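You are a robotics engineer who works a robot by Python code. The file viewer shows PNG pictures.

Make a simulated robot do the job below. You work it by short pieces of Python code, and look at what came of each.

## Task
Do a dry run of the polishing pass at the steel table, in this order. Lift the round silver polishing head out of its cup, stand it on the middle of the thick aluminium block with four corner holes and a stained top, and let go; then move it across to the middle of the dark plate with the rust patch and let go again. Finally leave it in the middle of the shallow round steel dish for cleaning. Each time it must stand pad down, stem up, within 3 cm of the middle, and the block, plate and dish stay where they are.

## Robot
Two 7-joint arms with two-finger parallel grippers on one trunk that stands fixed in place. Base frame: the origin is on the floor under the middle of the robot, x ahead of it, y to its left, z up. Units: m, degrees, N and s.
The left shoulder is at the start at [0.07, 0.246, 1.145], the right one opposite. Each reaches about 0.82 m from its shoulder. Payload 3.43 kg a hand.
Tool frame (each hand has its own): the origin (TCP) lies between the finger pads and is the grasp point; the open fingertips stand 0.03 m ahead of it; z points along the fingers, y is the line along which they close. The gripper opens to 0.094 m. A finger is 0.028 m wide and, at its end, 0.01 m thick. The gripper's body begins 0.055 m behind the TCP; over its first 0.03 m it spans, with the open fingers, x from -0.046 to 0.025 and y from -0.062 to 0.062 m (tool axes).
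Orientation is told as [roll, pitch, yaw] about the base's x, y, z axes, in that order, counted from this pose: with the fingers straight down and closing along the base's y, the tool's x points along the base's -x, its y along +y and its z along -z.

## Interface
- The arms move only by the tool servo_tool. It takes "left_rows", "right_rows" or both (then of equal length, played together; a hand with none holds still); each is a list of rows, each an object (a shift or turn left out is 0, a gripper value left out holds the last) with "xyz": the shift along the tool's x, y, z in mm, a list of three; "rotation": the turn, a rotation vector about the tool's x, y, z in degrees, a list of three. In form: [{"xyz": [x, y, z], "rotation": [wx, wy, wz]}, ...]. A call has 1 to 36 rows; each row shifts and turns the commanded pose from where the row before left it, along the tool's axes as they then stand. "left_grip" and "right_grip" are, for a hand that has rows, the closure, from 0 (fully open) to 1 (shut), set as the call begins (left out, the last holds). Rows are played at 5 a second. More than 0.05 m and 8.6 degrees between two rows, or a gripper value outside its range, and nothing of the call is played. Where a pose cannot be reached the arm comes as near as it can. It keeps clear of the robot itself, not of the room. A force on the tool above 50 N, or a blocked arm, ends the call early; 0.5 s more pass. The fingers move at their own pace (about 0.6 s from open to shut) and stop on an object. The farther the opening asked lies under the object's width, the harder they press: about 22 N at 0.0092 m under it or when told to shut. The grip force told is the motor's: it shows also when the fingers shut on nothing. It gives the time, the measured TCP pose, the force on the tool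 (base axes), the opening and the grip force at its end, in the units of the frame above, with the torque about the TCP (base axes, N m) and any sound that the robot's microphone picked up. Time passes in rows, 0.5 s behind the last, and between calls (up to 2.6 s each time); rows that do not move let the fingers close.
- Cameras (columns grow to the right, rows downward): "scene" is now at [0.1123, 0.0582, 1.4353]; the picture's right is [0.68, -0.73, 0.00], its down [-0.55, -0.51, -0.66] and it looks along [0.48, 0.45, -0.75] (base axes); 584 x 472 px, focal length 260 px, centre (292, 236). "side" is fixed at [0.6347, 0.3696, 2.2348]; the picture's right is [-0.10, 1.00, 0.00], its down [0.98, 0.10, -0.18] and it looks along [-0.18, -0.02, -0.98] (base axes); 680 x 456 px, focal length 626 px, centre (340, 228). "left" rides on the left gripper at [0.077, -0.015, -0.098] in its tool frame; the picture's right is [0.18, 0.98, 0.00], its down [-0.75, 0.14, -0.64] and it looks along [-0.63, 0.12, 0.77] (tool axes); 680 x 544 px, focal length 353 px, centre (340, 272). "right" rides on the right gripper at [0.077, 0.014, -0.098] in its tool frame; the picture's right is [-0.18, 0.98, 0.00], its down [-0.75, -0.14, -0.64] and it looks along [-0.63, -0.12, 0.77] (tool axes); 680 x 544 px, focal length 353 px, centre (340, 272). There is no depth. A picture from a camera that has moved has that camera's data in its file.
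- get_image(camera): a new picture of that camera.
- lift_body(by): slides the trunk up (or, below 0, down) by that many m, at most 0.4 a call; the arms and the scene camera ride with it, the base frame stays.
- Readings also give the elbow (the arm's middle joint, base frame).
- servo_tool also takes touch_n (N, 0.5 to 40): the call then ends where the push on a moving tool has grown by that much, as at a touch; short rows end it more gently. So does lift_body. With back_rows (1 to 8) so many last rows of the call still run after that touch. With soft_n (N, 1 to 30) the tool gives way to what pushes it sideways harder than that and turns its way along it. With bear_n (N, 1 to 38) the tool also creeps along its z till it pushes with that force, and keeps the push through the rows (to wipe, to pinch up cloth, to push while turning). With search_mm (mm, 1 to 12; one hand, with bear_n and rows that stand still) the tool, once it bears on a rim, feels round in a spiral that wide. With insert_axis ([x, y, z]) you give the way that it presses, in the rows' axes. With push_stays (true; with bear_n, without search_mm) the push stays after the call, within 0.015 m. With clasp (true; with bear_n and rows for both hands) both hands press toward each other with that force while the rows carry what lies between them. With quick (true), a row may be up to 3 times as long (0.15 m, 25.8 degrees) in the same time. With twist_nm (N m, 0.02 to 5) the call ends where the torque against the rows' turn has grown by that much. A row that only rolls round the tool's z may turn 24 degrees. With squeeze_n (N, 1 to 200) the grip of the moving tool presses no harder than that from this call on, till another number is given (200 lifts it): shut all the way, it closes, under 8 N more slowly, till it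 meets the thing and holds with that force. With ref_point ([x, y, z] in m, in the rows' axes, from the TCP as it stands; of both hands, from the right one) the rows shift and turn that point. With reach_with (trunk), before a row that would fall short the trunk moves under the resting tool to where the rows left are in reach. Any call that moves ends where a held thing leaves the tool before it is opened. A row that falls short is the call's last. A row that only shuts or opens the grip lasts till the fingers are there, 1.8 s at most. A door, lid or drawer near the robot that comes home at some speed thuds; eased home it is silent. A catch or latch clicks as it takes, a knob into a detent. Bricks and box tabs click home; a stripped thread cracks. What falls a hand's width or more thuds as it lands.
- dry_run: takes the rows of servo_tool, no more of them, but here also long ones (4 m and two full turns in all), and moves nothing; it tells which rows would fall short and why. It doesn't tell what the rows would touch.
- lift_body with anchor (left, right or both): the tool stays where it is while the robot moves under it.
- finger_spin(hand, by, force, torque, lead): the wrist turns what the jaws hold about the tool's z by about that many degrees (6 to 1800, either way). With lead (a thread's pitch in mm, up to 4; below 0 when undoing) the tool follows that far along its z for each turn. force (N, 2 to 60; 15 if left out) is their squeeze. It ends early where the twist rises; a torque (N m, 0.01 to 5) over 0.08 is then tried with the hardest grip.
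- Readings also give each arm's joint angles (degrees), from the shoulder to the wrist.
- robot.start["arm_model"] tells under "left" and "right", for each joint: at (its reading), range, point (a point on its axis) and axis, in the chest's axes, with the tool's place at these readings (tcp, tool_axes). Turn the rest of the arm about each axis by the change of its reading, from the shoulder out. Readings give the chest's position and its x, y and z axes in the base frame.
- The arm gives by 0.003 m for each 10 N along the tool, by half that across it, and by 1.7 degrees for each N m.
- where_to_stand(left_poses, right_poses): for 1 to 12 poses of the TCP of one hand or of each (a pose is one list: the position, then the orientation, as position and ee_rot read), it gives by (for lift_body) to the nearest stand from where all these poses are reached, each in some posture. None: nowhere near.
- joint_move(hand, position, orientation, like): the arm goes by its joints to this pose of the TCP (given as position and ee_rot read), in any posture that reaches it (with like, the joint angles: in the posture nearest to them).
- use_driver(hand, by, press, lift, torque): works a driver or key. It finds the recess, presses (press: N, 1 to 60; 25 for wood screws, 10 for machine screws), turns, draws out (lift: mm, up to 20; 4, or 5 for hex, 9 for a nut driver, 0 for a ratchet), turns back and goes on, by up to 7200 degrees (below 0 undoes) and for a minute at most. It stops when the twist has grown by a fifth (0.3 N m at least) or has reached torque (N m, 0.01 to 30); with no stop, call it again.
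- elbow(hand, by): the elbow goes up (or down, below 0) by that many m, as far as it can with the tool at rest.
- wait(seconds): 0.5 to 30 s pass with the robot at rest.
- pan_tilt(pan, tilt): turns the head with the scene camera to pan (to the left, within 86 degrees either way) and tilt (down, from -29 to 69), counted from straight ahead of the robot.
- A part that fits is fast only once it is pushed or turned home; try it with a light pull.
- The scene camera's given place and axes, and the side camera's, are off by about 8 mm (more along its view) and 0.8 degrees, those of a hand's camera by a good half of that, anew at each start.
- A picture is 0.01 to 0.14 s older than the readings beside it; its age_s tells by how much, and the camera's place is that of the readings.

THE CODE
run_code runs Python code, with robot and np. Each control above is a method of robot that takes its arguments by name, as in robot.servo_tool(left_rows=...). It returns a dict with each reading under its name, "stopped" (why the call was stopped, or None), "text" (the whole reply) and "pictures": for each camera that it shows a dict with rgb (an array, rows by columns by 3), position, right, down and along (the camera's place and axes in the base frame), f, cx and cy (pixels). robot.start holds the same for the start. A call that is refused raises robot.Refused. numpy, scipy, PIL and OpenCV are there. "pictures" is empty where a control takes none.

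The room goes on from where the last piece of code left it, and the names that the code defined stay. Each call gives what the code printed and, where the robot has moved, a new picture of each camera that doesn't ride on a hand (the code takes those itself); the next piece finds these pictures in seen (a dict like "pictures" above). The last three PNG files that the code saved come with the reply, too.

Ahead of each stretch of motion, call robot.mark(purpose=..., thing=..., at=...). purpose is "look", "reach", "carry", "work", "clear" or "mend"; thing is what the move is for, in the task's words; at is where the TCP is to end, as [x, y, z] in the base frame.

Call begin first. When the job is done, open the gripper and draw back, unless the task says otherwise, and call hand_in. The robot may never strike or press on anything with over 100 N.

Request:
begin()

```text
The code runs in /workdir/runs/start0.
t: 0.0
left_position: [0.3601, 0.4759, 1.1134]
left_ee_rot: [-0.1, 0.0, 0.0]
left_force: [-0.3, 0.2, 0.7]
left_torque: [-0.03, -0.02, 0.02]
left_finger_gap: 0.0938
left_grip_force: 0.1
left_joint angles: [162.6, -9.6, -49.3, 111.3, 43.2, -77.6, -34.2]
left_elbow: [0.1763, 0.2191, 1.4164]
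right_position: [0.4201, 0.0541, 1.1748]
right_ee_rot: [0.0, 0.0, -0.1]
right_force: [-0.1, -0.9, -0.5]
right_torque: [-0.02, 0.02, -0.01]
right_finger_gap: 0.0939
right_grip_force: 0.1
right_joint angles: [142.3, 3.9, 66.4, 81.9, 112.1, 102.9, -148.2]
right_elbow: [0.2587, -0.242, 1.369]
trunk travel left (down, up): [-0.725, 0.115]
chest position: [0.0003, 0.0006, 1.1453]
chest axes: [[1.0, 0.0, -0.0001], [0.0, 1.0, -0.0001], [0.0001, 0.0001, 1.0]]
head pan, tilt: [43.0, 48.8]
at 0 s; pictures: scene, side
```

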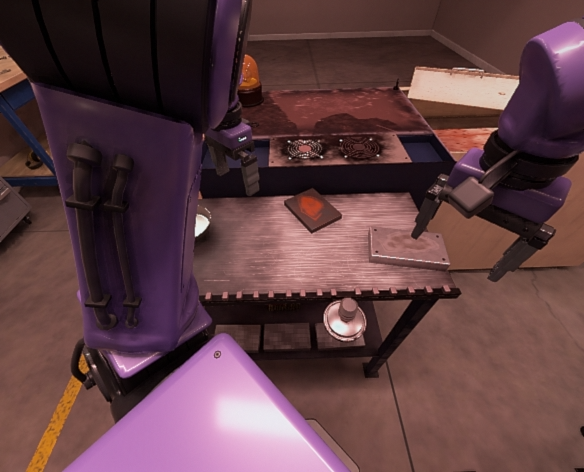

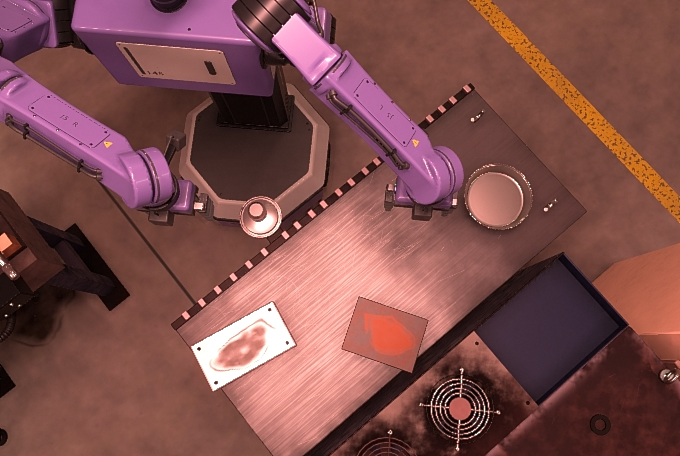

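```python
from PIL import Image
import cv2
print(robot.start.keys())
S=robot.start['pictures']
for k,v in S.items():
    print(k,{a:(b if a!='rgb' else b.shape) for a,b in v.items()})
def crop(p,box,s,name):
    im=Image.fromarray(p['rgb']).crop(box); im=im.resize((int(im.width*s),int(im.height*s)),Image.LANCZOS); im.save(name)
crop(S['scene'],(180,160,480,380),4,'a.png')
crop(S['side'],(150,130,600,456),2.8,'b.png')
L=robot.get_image(camera='left'); R=robot.get_image(camera='right')
print(L.keys())
Lp=L['pictures']['left'];Rp=R['pictures']['right']
Image.fromarray(np.hstack([Lp['rgb'],Rp['rgb']])).save('c.png')
print(robot.start['arm_model'])
```

```text
dict_keys(['stopped', 'text', 't', 'left_position', 'left_ee_rot', 'left_force', 'left_torque', 'left_finger_gap', 'left_grip_force', 'left_joint angles', 'left_elbow', 'right_position', 'right_ee_rot', 'right_force', 'right_torque', 'right_finger_gap', 'right_grip_force', 'right_joint angles', 'right_elbow', 'trunk travel left (down, up)', 'chest position', 'chest axes', 'head pan, tilt', 'pictures', 'arm_model'])
scene {'position': array([0.1123, 0.0582, 1.4353]), 'right': array([ 0.6825, -0.7309,  0.    ]), 'down': array([-0.5503, -0.5139, -0.658 ]), 'along': array([ 0.4809,  0.4491, -0.753 ]), 'f': 259.6, 'cx': 292.0, 'cy': 236.0, 'age_s': 0.069, 'rgb': (472, 584, 3)}
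right {'position': array([0.3439, 0.0683, 1.2709]), 'right': array([1.857e-01, 9.827e-01, 3.000e-04]), 'down': array([ 0.7538, -0.1427,  0.6415]), 'along': array([ 0.6304, -0.119 , -0.7671]), 'f': 353.3, 'cx': 340.0, 'cy': 272.0, 'age_s': 0.095, 'rgb': (544, 680, 3)}
left {'position': array([0.285 , 0.4621, 1.2116]), 'right': array([-1.816e-01,  9.834e-01, -2.000e-04]), 'down': array([0.7532, 0.1392, 0.643 ]), 'along': array([ 0.6323,  0.1165, -0.7658]), 'f': 353.3, 'cx': 340.0, 'cy': 272.0, 'age_s': 0.074, 'rgb': (544, 680, 3)}
side {'position': array([0.6347, 0.3696, 2.2348]), 'right': array([-0.0967,  0.9953,  0.    ]), 'down': array([ 0.9789,  0.0951, -0.1807]), 'along': array([-0.1799, -0.0175, -0.9835]), 'f': 626.4, 'cx': 340.0, 'cy': 228.0, 'age_s': 0.093, 'rgb': (456, 680, 3)}
dict_keys(['stopped', 'text', 'taken', 'pictures'])
{'left': {'at': [162.63, -9.64, -49.29, 111.26, 43.17, -77.64, -34.24], 'range': [[-66.0, 170.0], [-23.0, 147.0], [-147.0, 147.0], [2.0, 144.0], [-164.0, 164.0], [-164.0, 164.0], [-172.0, 172.0]], 'point': [[0.0699, 0.1769, 0.0001], [0.0699, 0.2461, 0.0001], [0.0954, 0.2316, 0.0818], [0.1746, 0.2198, 0.2704], [0.2443, 0.3042, 0.2518], [0.3601, 0.4764, 0.1586], [0.3601, 0.4765, 0.1036]], 'axis': [[0.0, -1.0, -0.0001], [-0.9544, 0.0, 0.2984], [-0.2942, 0.1676, -0.9409], [-0.6908, 0.643, 0.3305], [-0.5088, -0.7572, 0.4096], [0.4861, -0.7168, 0.4999], [-0.0007, -0.0009, 1.0]], 'slides': [False, False, False, False, False, False, False], 'tcp': [0.3602, 0.4766, -0.0314], 'tool_axes': [[-1.0, 0.001, -0.0007], [0.001, 1.0, 0.0009], [0.0007, 0.0009, -1.0]]}, 'right': {'at': [142.26, 3.9, 66.38, 81.87, 112.13, 102.91, -148.16], 'range': [[-66.0, 170.0], [-23.0, 147.0], [-147.0, 147.0], [2.0, 144.0], [-164.0, 164.0], [-164.0, 164.0], [-172.0, 172.0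]], 'point': [[0.0699, -0.1772, 0.0001], [0.0699, -0.2464, 0.0], [0.1229, -0.2523, 0.0686], [0.2572, -0.239, 0.2227], [0.3205, -0.149, 0.2379], [0.42, 0.0546, 0.2192], [0.42, 0.0546, 0.1642]], 'axis': [[0.0, -1.0, -0.0001], [0.7909, 0.0001, -0.612], [0.6105, -0.0681, 0.7891], [-0.708, 0.3996, 0.5823], [0.4377, 0.8953, -0.0822], [-0.4566, 0.736, -0.4999], [0.0001, 0.0004, -1.0]], 'slides': [False, False, False, False, False, False, False], 'tcp': [0.42, 0.0547, 0.0292], 'tool_axes': [[-1.0, 0.0003, -0.0001], [0.0003, 1.0, 0.0004], [0.0001, 0.0004, -1.0]]}}
at 0 s; pictures: a.png, b.png, c.png
```

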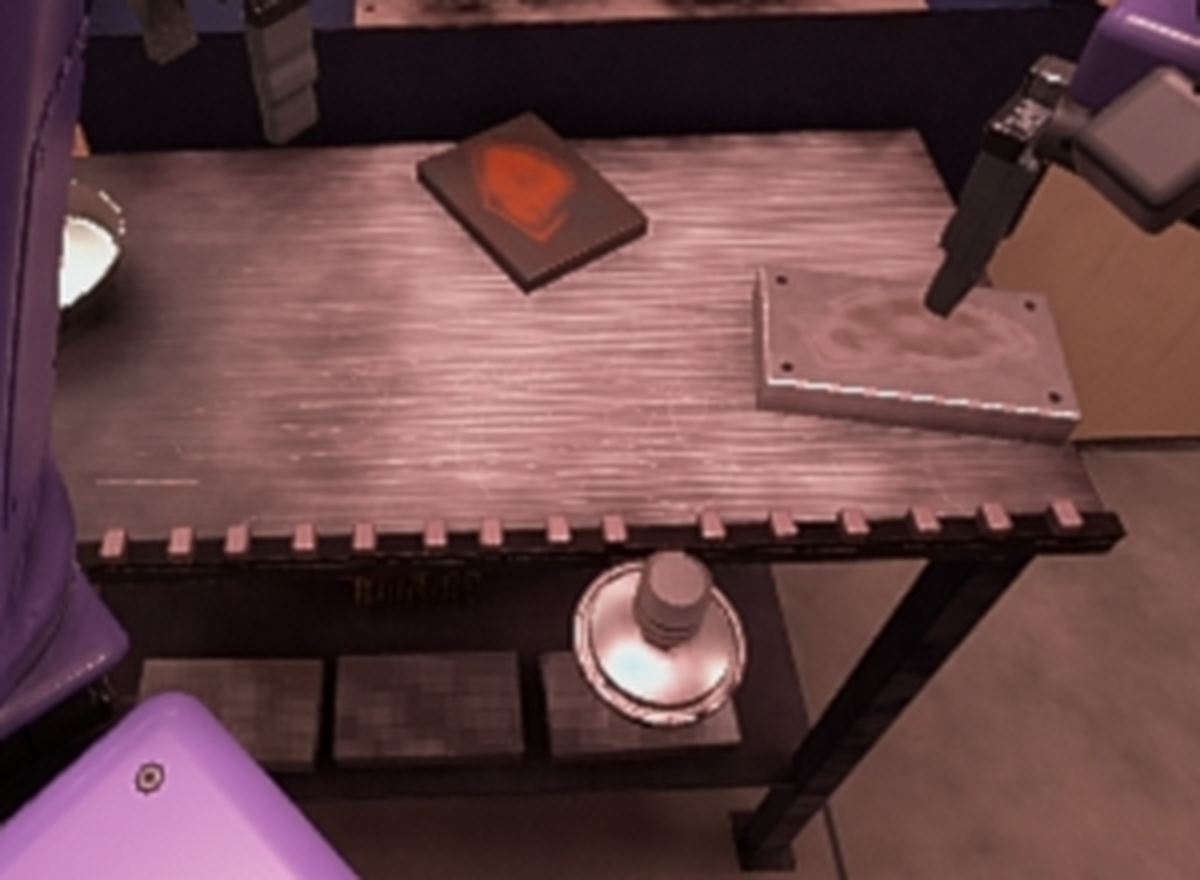

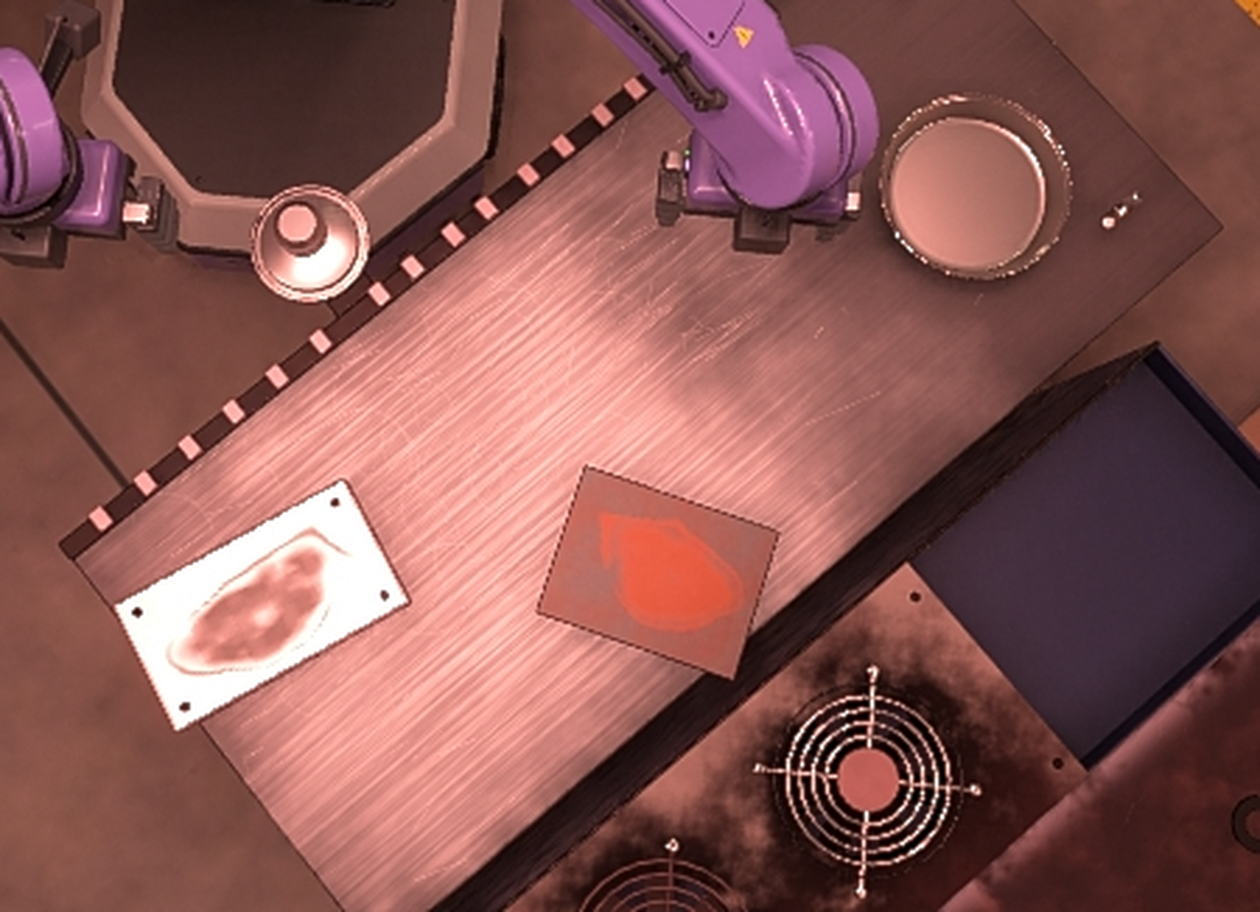

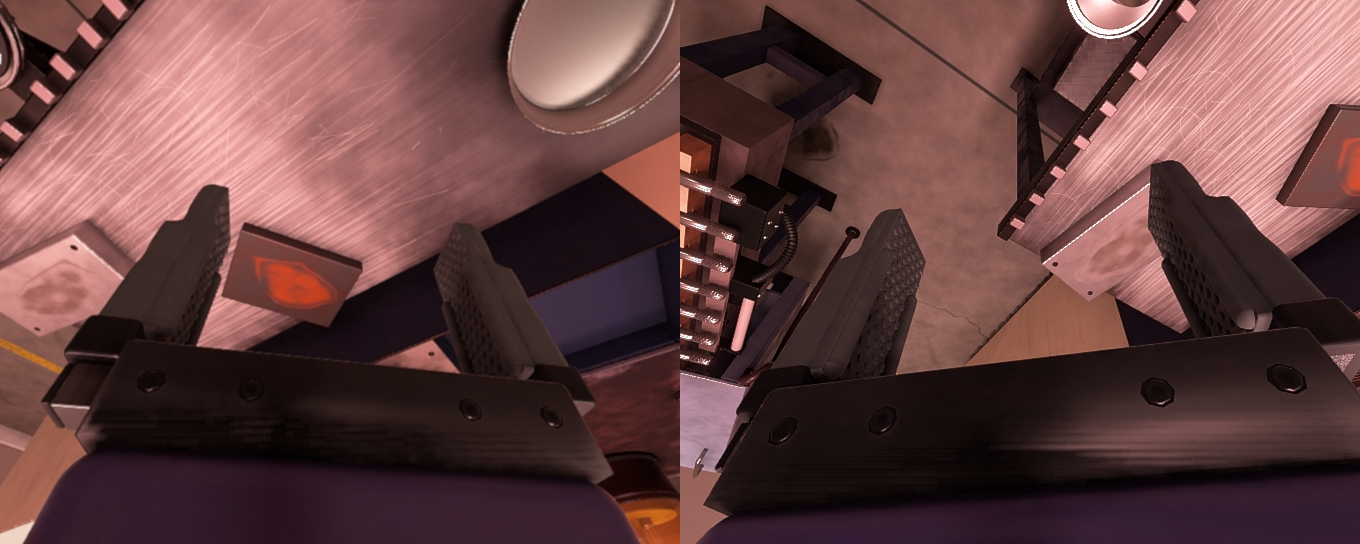

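```python
def ray(p,u,v):
    d=p['along']+p['right']*(u-p['cx'])/p['f']+p['down']*(v-p['cy'])/p['f']; return np.array(p['position']),d/np.linalg.norm(d)
def tri(*obs):
    A=np.zeros((3,3));b=np.zeros(3);rs=[]
    for p,u,v in obs:
        o,d=ray(p,u,v);M=np.eye(3)-np.outer(d,d);A+=M;b+=M@o;rs.append((o,M))
    x=np.linalg.solve(A,b);return x.round(4),[round(float(np.linalg.norm(M@(x-o))),4) for o,M in rs]
def onz(p,u,v,z):
    o,d=ray(p,u,v);return (o+d*(z-o[2])/d[2]).round(4)
def proj(p,x):
    r=np.array(x)-p['position'];z=r@p['along'];return (p['cx']+p['f']*(r@p['right'])/z,p['cy']+p['f']*(r@p['down'])/z)
A=lambda u,v:(S['scene'],180+u/4,160+v/4)
B=lambda u,v:(S['side'],150+u/2.8,130+v/2.8)
print('holes')
for a,b in [((781,280),(384,595)),((1029,305),(185,706)),((1054,398),(137,611)),((787,367),(335,502))]: print(tri(A(*a),B(*b)))
print('plate')
for a,b in [((528,283),(585,465)),((417,167),(780,533)),((530,112),(735,679)),((648,220),(538,611))]: print(tri(A(*a),B(*b)))
print('stem',tri(A(677,578),B(296,221)))
print('cup rim',tri(A(660,643),B(310,243)))
print('table corner',tri(A(1120,520),B(60,546)))
crop(S['scene'],(310,285,380,355),14,'a.png')
crop(S['side'],(225,182,295,252),14,'b.png')
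Image.fromarray(np.hstack([cv2.resize(Lp['rgb'][200:350,0:380],None,fx=3,fy=3,interpolation=cv2.INTER_CUBIC)])).save('c.png')
```

```text
holes
(array([0.6496, 0.2438, 0.8723]), [0.0141, 0.0141])
(array([0.744 , 0.1021, 0.8773]), [0.0154, 0.0154])
(array([0.6773, 0.0563, 0.8758]), [0.0151, 0.0151])
(array([0.5827, 0.1982, 0.8716]), [0.0139, 0.0139])
plate
(array([0.5367, 0.3896, 0.8496]), [0.0139, 0.0139])
(array([0.576 , 0.5468, 0.8468]), [0.0143, 0.0143])
(array([0.6897, 0.5181, 0.8556]), [0.0149, 0.0149])
(array([0.652 , 0.3623, 0.853 ]), [0.0147, 0.0147])
stem (array([0.3755, 0.1524, 0.9242]), [0.0113, 0.0113])
cup rim (array([0.3767, 0.1511, 0.8419]), [0.0132, 0.0132])
table corner (array([ 0.6333, -0.0133,  0.8562]), [0.0137, 0.0137])
at 0 s; pictures: a.png, b.png, c.png
```

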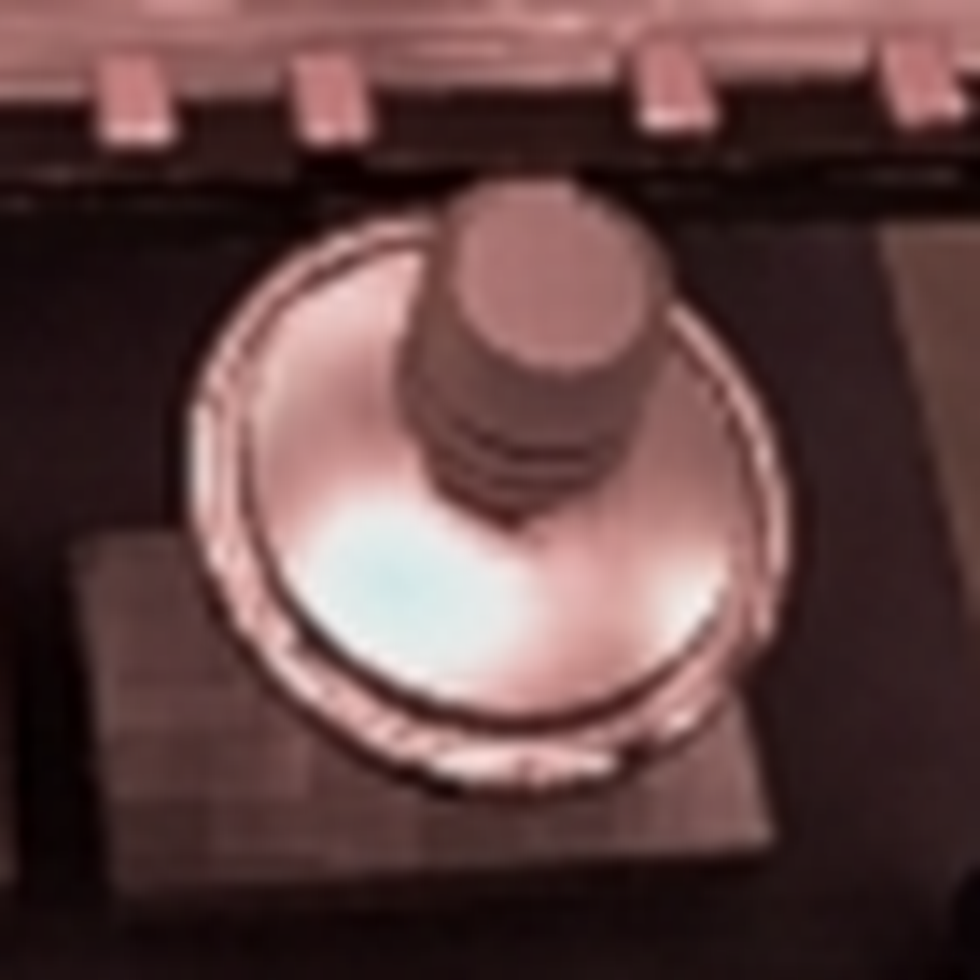

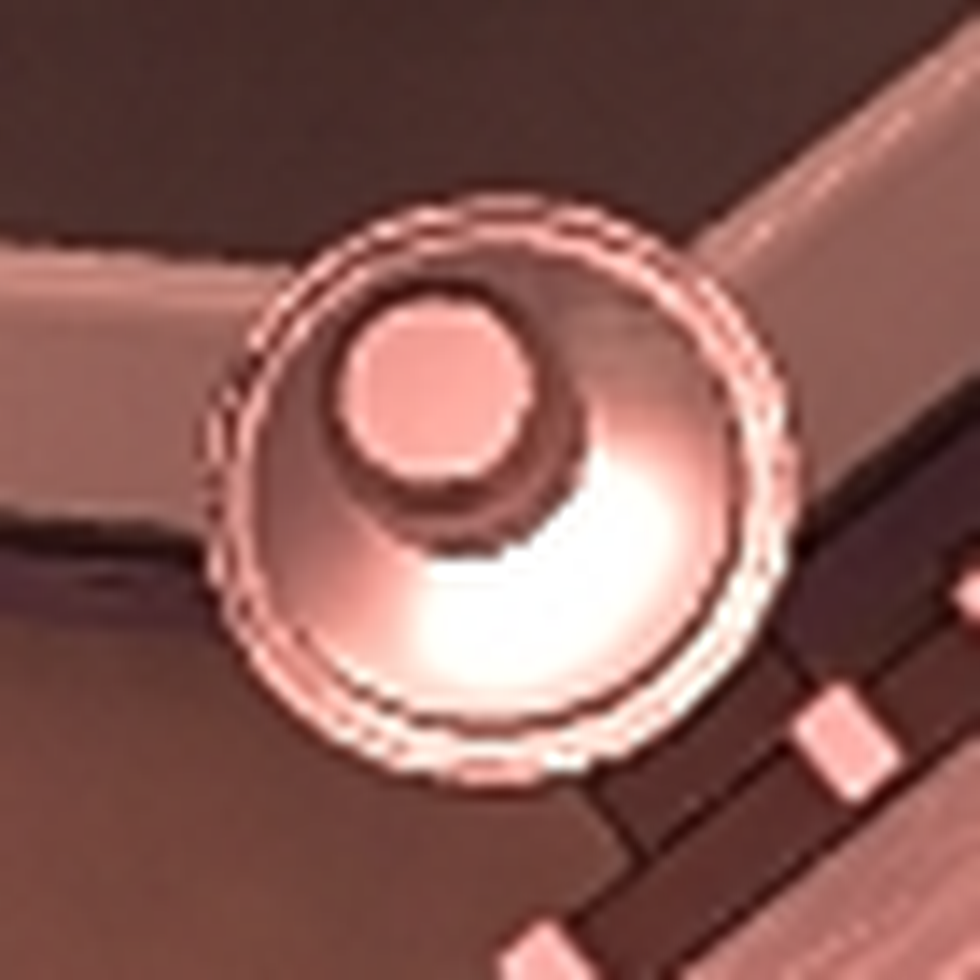

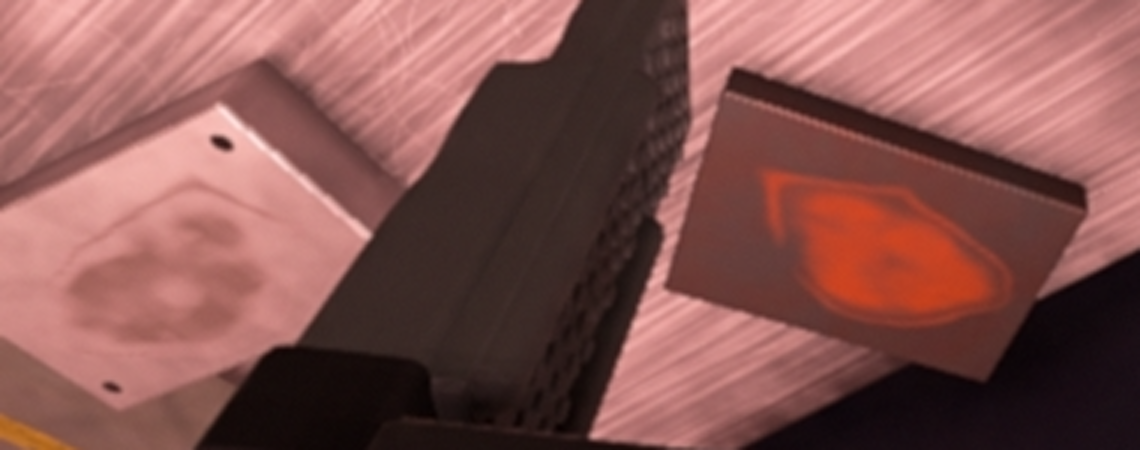

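```python
crop(Rp,(300,0,680,320),3,'a.png')
crop(Lp,(0,0,230,200),4,'b.png')
crop(Lp,(470,0,680,170),5,'c.png')
```

```text
at 0 s; pictures: a.png, b.png, c.png
```

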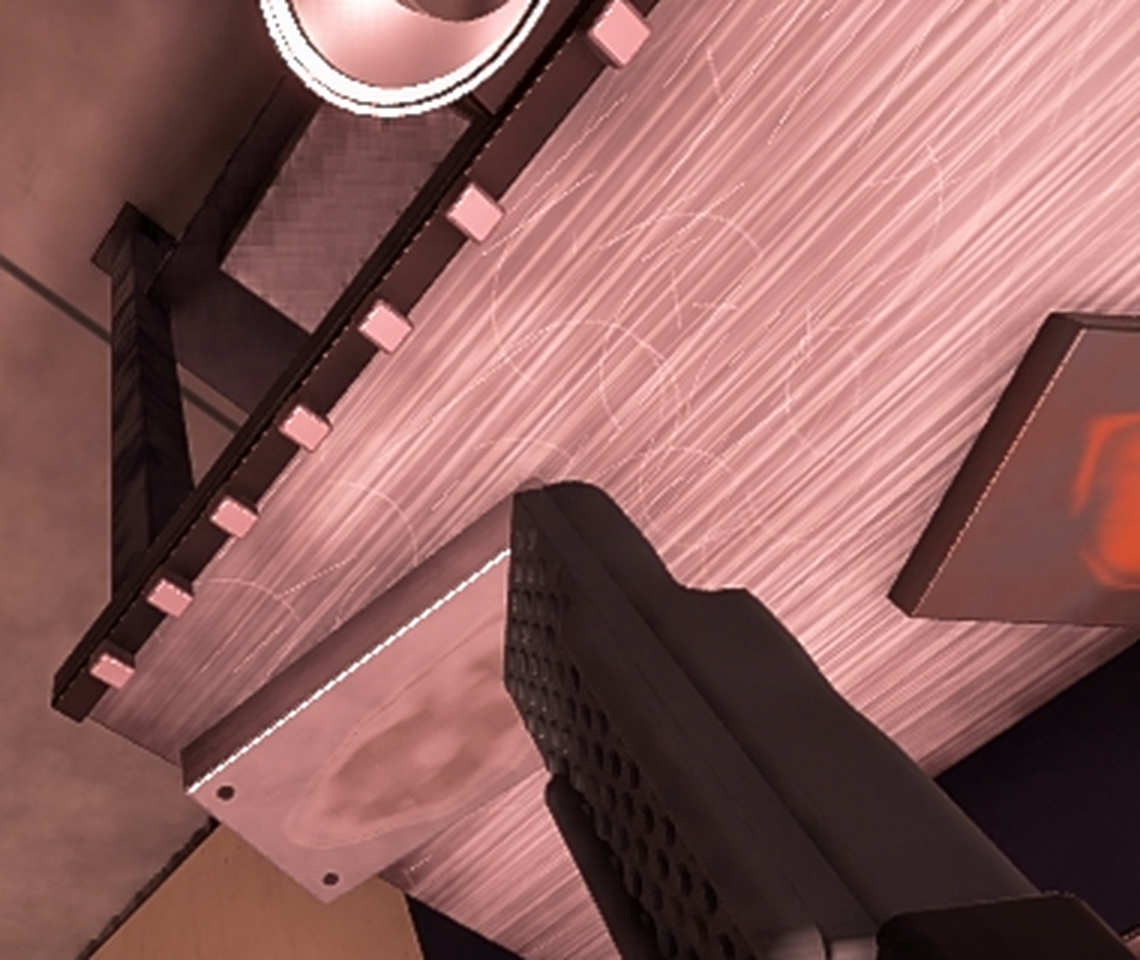

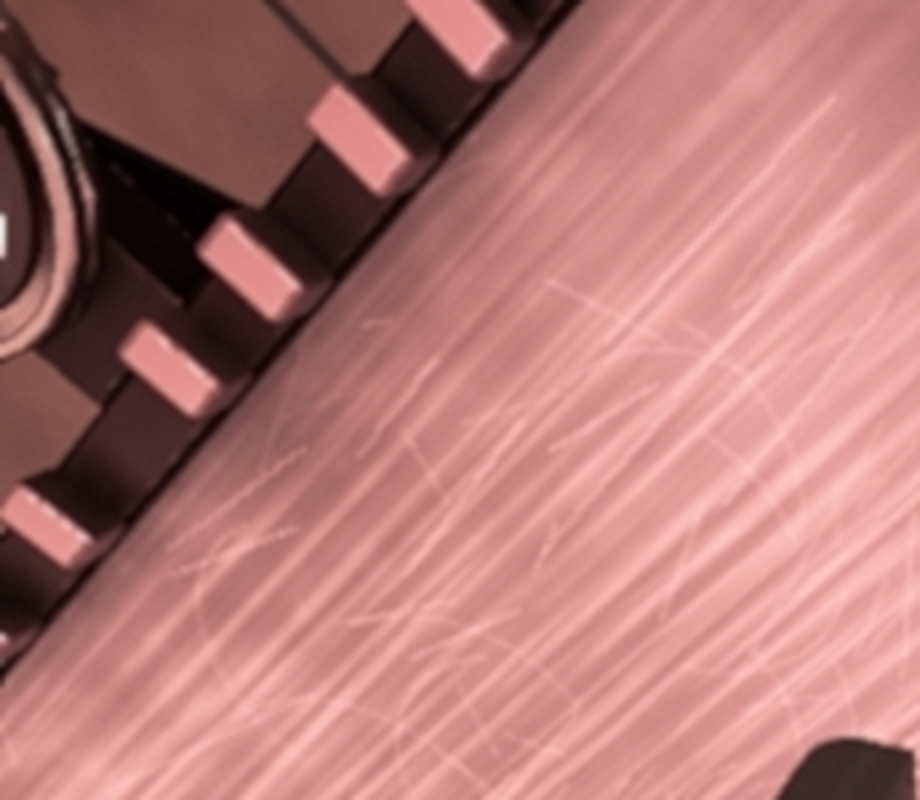

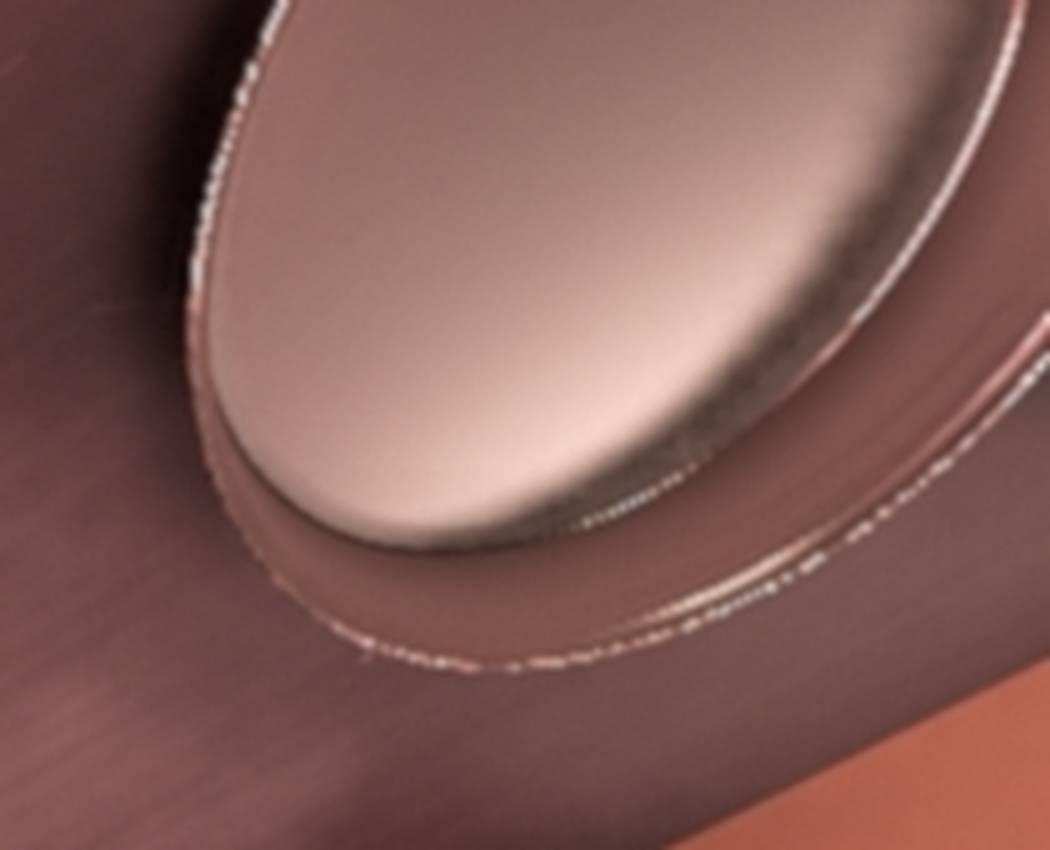

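```python
crop(S['side'],(370,140,590,250),5,'a.png')
crop(S['scene'],(180,120,300,260),7,'b.png')
crop(S['scene'],(360,160,584,310),5,'c.png')
```

```text
at 0 s; pictures: a.png, b.png, c.png
```

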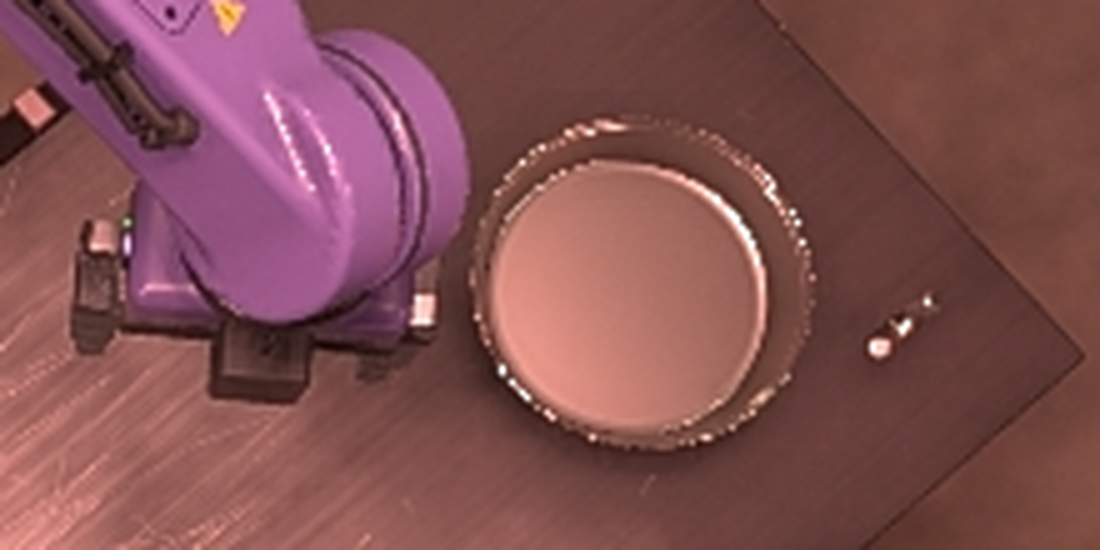

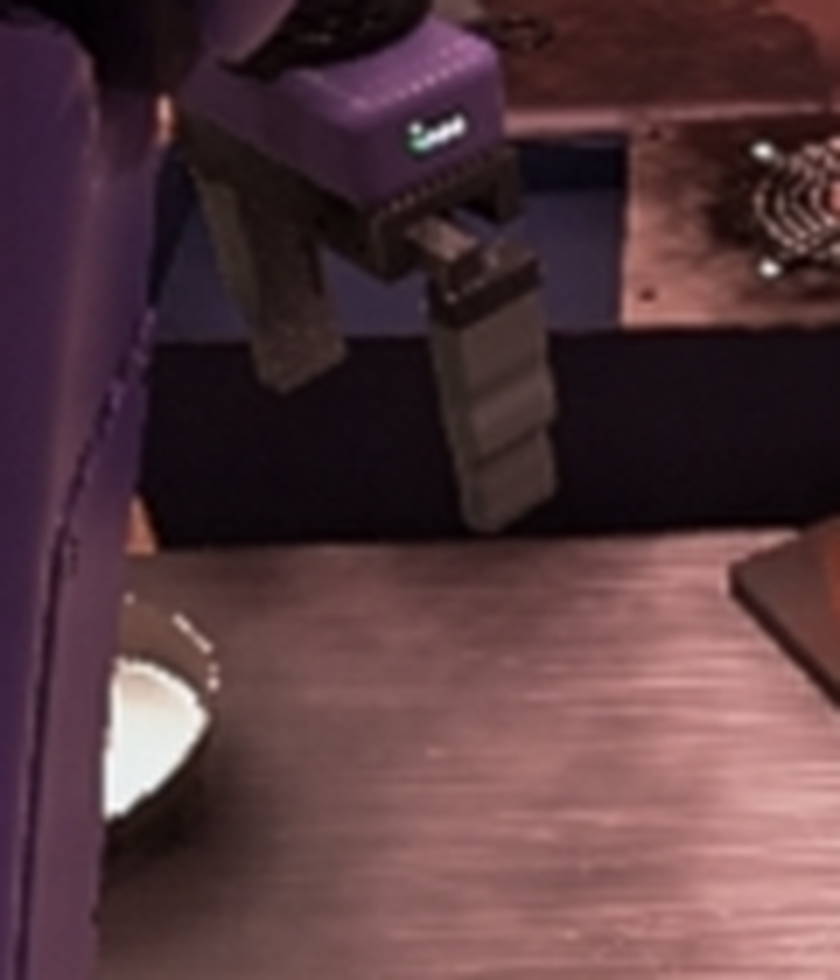

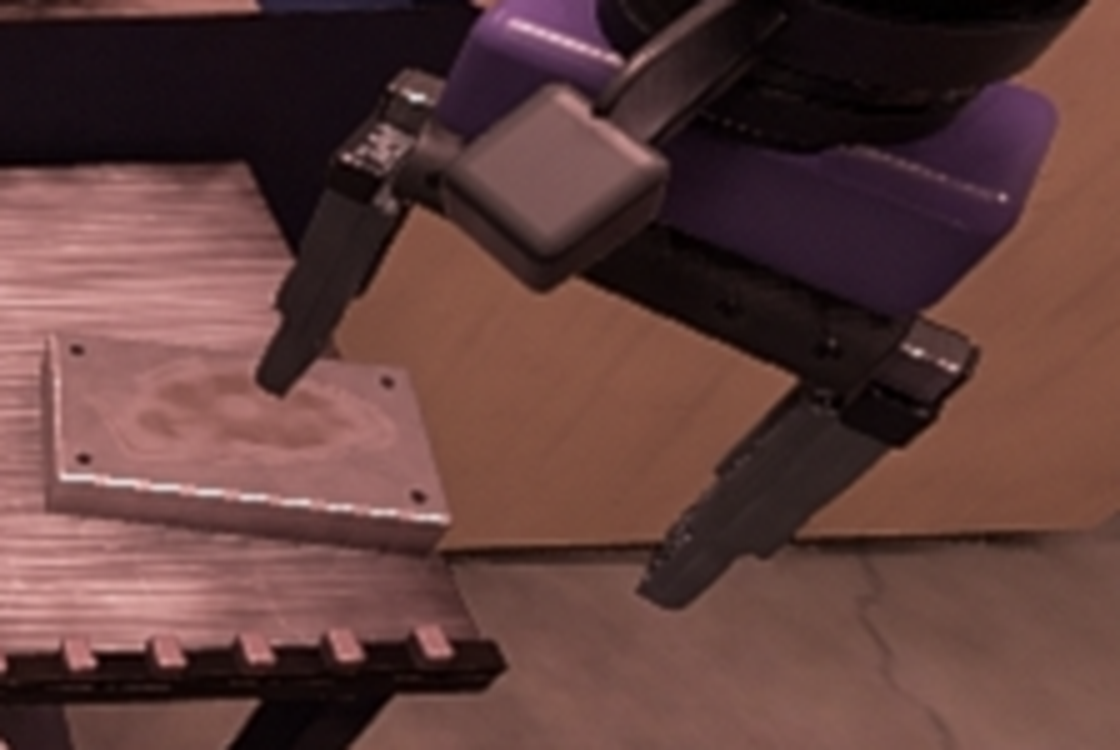

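```python
from scipy.optimize import least_squares
from scipy.spatial.transform import Rotation as Rot
cams={'scene':S['scene'],'side':S['side'],'left':Lp,'right':Rp}
a=lambda u,v:('scene',180+u/4,160+v/4)
b=lambda u,v:('side',150+u/2.8,130+v/2.8)
r=lambda u,v:('right',300+u/3,v/3)
l=lambda u,v:('left',u/4,v/4)
l2=lambda u,v:('left',u/3,200+v/3)
obs={}
TA=[(1067,514),(994,517),(925,519),(852,521),(782,522),(711,524),(614,528),(558,530),(490,532),(434,533),(364,536),(303,537),(237,539),(180,541)]
TB=[(100,520),(145,483),(189,447),(233,411),(276,376),(320,341),(379,293),(413,266),(453,234),(486,208),(527,174),(563,146),(603,115),(635,88)]
TR=[(112,669),(169,597),(233,517),(305,428),(384,326),(474,212),(619,33)]
TL={5:(48,527),6:(169,369),7:(250,267),8:(360,140)}
for i in range(14):
    o=[a(*TA[i]),b(*TB[i])]
    if i<7:o.append(r(*TR[i]))
    if i in TL:o.append(l(*TL[i]))
    obs['T%d'%i]=o
obs['hFL']=[a(781,280),b(384,595)]
obs['hFR']=[a(1029,305),b(185,706),r(330,880),l2(111,387)]
obs['hNR']=[a(1054,398),b(137,611),r(225,793)]
obs['hNL']=[a(787,367),b(335,502),l2(221,143)]
obs['pN']=[a(528,281),b(585,465),r(1081,329),l2(727,93)]
obs['pL']=[a(417,167),b(780,533),l2(1087,208)]
obs['pF']=[a(530,112),b(735,679),l2(987,381)]
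obs['pR']=[a(648,220),b(538,611),r(912,615),l2(667,287)]
obs['stem']=[('scene',310+552/14,285+275/14),('side',225+436/14,182+388/14)]
obs['rim']=[('scene',310+490/14,285+497/14),('side',225+502/14,182+490/14)]
obs['fanhole']=[('scene',180+648/7,120+294/7),b(915,597),('left',431.5,354)]
known={'rf1':([0.4201,0.0541+0.052,1.1448],[('scene',360+278/5,160+380/5)]),
       'rf2':([0.4201,0.0541-0.052,1.1448],[('scene',360+672/5,160+590/5)]),
       'lf1':([0.3601,0.4759-0.052,1.0834],[('scene',180+510/7,120+508/7)]),
       'lf2':([0.3601,0.4759+0.052,1.0834],[('scene',180+300/7,120+368/7)])}
def adj(p,d):
    q=dict(p);Rm=Rot.from_rotvec(d[3:]).as_matrix()
    q['position']=p['position']+d[:3]
    for k in('right','down','along'):q[k]=Rm@p[k]
    return q
names=list(obs);cn=list(cams)
def fit():
    names=list(obs)
    X0=np.array([tri(*[(cams[c],u,v) for c,u,v in obs[n]])[0] for n in names])
    def res(x,show=False):
        C={c:adj(cams[c],x[6*i:6*i+6]) for i,c in enumerate(cn)};X=x[6*len(cn):].reshape(-1,3);out=[]
        for i,c in enumerate(cn):
            s=1 if c in('scene','side') else .55
            out+=list(x[6*i:6*i+3]/(0.006*s))+list(x[6*i+3:6*i+6]/(np.radians(.55)*s))
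        for n,P in zip(names,X):
            for c,u,v in obs[n]:
                e=np.array(proj(C[c],P))-[u,v];out+=list(e/0.5)
                if show and np.linalg.norm(e)>1:print(n,c,e.round(1))
        for n,(P,os) in known.items():
            for c,u,v in os:
                e=np.array(proj(C[c],P))-[u,v];out+=list(e/2)
                if show:print(n,c,e.round(1))
        D=dict(zip(names,X))
        for grp in (['T%d'%i for i in range(14)],['hFL','hFR','hNR','hNL'],['pN','pL','pF','pR']):
            z=np.array([D[g][2] for g in grp]);out+=list((z-z.mean())/0.001)
        out+=list((D['stem']-D['rim'])[:2]/0.002)
        return np.array(out)
    s=least_squares(res,np.r_[np.zeros(6*len(cn)),X0.ravel()],x_scale=0.01)
    res(s.x,True);print('cost',s.cost)
    for i,c in enumerate(cn):print(c,(s.x[6*i:6*i+3]*1000).round(1),np.degrees(s.x[6*i+3:6*i+6]).round(2))
    return {c:adj(cams[c],s.x[6*i:6*i+6]) for i,c in enumerate(cn)},dict(zip(names,s.x[6*len(cn):].reshape(-1,3))),s
C,D,sol=fit()
for n in D:print(n,D[n].round(4))
print('block',np.mean([D[k] for k in ['hFL','hFR','hNR','hNL']],0),'plate',np.mean([D[k] for k in ['pN','pL','pF','pR']],0))
```

```text
rf1 scene [ 2.  -0.2]
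rf2 scene [-0.6 -1. ]
lf1 scene [-0.9  0.9]
lf2 scene [-0.4  1.1]
cost 23.379610246769694
scene [0.6 4.3 1.2] [0.62 0.68 0.67]
side [ 0.4 -2.5 -0.5] [-0.47  0.3  -0.13]
left [-7.  -0.5  1.6] [ 0.06 -0.05 -0.47]
right [ 7.1 -0.6 -1.6] [-0.1  -0.17  0.11]
T0 [0.6007 0.0169 0.8655]
T1 [0.5695 0.0478 0.8656]
T2 [0.5388 0.0784 0.8657]
T3 [0.5079 0.1095 0.8659]
T4 [0.4768 0.14   0.8659]
T5 [0.4462 0.1709 0.8657]
T6 [0.4039 0.2126 0.8664]
T7 [0.3792 0.2367 0.866 ]
T8 [0.3507 0.2663 0.8658]
T9 [0.3265 0.2905 0.8657]
T10 [0.2956 0.3205 0.8657]
T11 [0.2697 0.3472 0.8656]
T12 [0.2411 0.3765 0.8655]
T13 [0.2162 0.4005 0.8656]
hFL [0.6373 0.244  0.8804]
hFR [0.7332 0.1039 0.8804]
hNR [0.6673 0.0585 0.8806]
hNL [0.5711 0.1988 0.8803]
pN [0.5251 0.3881 0.8628]
pL [0.5606 0.5411 0.8614]
pF [0.6755 0.5153 0.8633]
pR [0.6382 0.3613 0.8628]
stem [0.3677 0.1525 0.9354]
rim [0.3676 0.1517 0.8575]
fanhole [0.6026 0.6306 0.9517]
block [0.65222605 0.15128047 0.88041855] plate [0.5998432  0.45146133 0.86257139]
at 0 s; pictures: none, as the robot has not moved
```

```python
# dish rim from side + left views
rimS=[(470,275),(500,185),(570,133),(625,122),(700,133),(768,185),(800,225),(812,290),(790,378),(760,402),(705,441),(650,446),(595,438),(545,415),(503,373)]
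rimL=[(280,10),(250,70),(210,200),(195,280),(190,360),(212,480),(275,580),(365,645),(470,667),(550,663),(690,628),(815,565),(945,462),(1040,370)]
def circ(x):
    out=[]
    for u,v in rimS: out.append(np.linalg.norm(onz(C['side'],370+u/5,140+v/5,x[2])[:2]-x[:2])-x[3])
    for u,v in rimL: out.append(np.linalg.norm(onz(C['left'],470+u/5,v/5,x[2])[:2]-x[:2])-x[3])
    return out
def onz(p,u,v,z):
    o,d=ray(p,u,v);return (o+d*(z-o[2])/d[2])
s=least_squares(circ,[.3,.68,.88,.075]);print('dish rim',s.x.round(4),np.std(s.fun))
print('dish floor',onz(C['side'],495.4,199.4,0.853))
R0=np.diag([-1.,1,-1])
def Rof(rpy):return Rot.from_euler('xyz',rpy,degrees=True).as_matrix()@R0
def rows_from(p0,Ra,poses):
    rows=[];p=np.array(p0,float);Rm=Ra
    for q,Rq in poses:
        q=np.array(q,float)
        rows.append({'xyz':[float(t) for t in Rm.T@(q-p)*1000],'rotation':[float(t) for t in Rot.from_matrix(Rm.T@Rq).as_rotvec(degrees=True)]});p=q;Rm=Rq
    return rows
st=robot.start
pl=np.array(st['left_position']);Rl=Rof(st['left_ee_rot'])
for yaw in (0,-30,30):
    Ry=Rof([0,0,yaw])
    W=[(.368,.152,1.0),(.368,.152,.915),(.368,.152,1.0),(.652,.151,1.0),(.652,.151,.95),(.652,.151,1.0),(.6,.451,1.0),(.6,.451,.93),(.6,.451,1.0),(.3,.67,1.0),(.3,.67,.92),(.3,.67,1.08)]
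    d=robot.dry_run(left_rows=rows_from(pl,Rl,[(w,Ry) for w in W]));print(yaw,d['text'])
```

```text
dish rim [0.2777 0.6741 0.8846 0.0747] 0.0007319580791109698
dish floor [0.27662863 0.67515351 0.853     ]
0 left hand would fall short: row 1, 2, 3, 4 (row 1: the arm would meet the robot's body; short by 0.233 m and 0.0 degrees; another posture of the arm reaches the last pose; with reach_with the robot looks for a place from which the rows are in reach)
-30 left hand would fall short: row 1, 2, 3, 4 (row 1: the arm would meet the robot's body; short by 0.233 m and 20.0 degrees; another posture of the arm reaches the last pose; with reach_with the robot looks for a place from which the rows are in reach)
30 left hand would fall short: row 1, 2, 3, 4 (row 1: the arm would meet the robot's body; short by 0.233 m and 20.0 degrees; another posture of the arm reaches the last pose; with reach_with the robot looks for a place from which the rows are in reach)
at 0 s; pictures: scene, side
```

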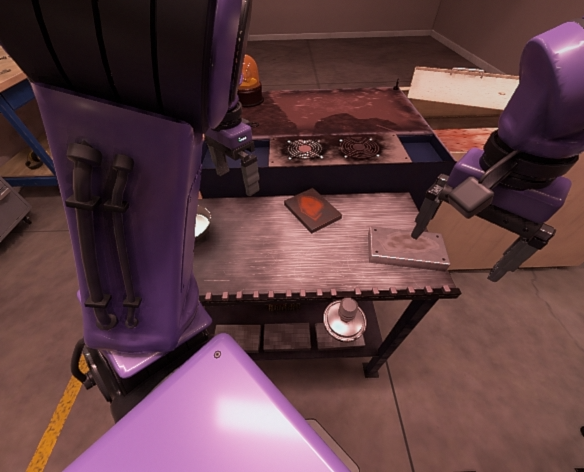

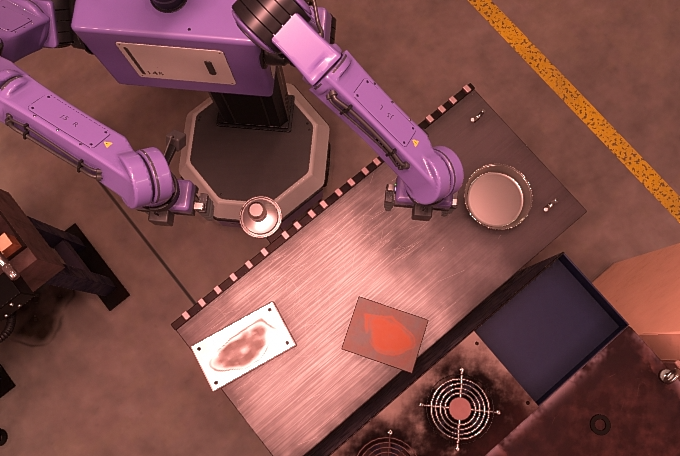

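```python
pr=np.array(st['right_position']);Rr=Rof(st['right_ee_rot'])
W=[(.368,.152,1.0),(.368,.152,.915),(.368,.152,1.0),(.652,.151,1.0),(.652,.151,.95),(.652,.151,1.0),(.6,.451,1.0),(.6,.451,.93),(.6,.451,1.0),(.277,.674,1.0),(.277,.674,.92),(.277,.674,1.08)]
for rp in [(.42,-.06,1.175),(.40,-.12,1.175),(.38,-.2,1.175)]:
  for yaw in (0,):
    Ry=Rof([0,0,yaw])
    d=robot.dry_run(left_rows=rows_from(pl,Rl,[(w,Ry) for w in W]),right_rows=rows_from(pr,Rr,[(rp,Rr)]*len(W)));print(rp,yaw,d['text'])
print(robot.where_to_stand(left_poses=[list(w)+[0,0,0] for w in W])['text'])
crop(Rp,(0,0,260,400),2.5,'a.png')
crop(S['side'],(0,130,220,400),4,'b.png')
```

```text
(0.42, -0.06, 1.175) 0 left hand would fall short: row 1, 2, 3, 4 (row 1: the arm would meet the robot's body; short by 0.233 m and 0.0 degrees; another posture of the arm reaches the last pose; with reach_with the robot looks for a place from which the rows are in reach)
(0.4, -0.12, 1.175) 0 left hand would fall short: row 1, 2, 3, 4 (row 1: the arm would meet the robot's body; short by 0.233 m and 0.0 degrees; another posture of the arm reaches the last pose; with reach_with the robot looks for a place from which the rows are in reach)
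(0.38, -0.2, 1.175) 0 left hand would fall short: row 1, 2, 3, 4 (row 1: the arm would meet the robot's body; short by 0.233 m and 0.0 degrees; another posture of the arm reaches the last pose; with reach_with the robot looks for a place from which the rows are in reach)
by: 0.0
at 0 s; pictures: scene, side, a.png, b.png
```

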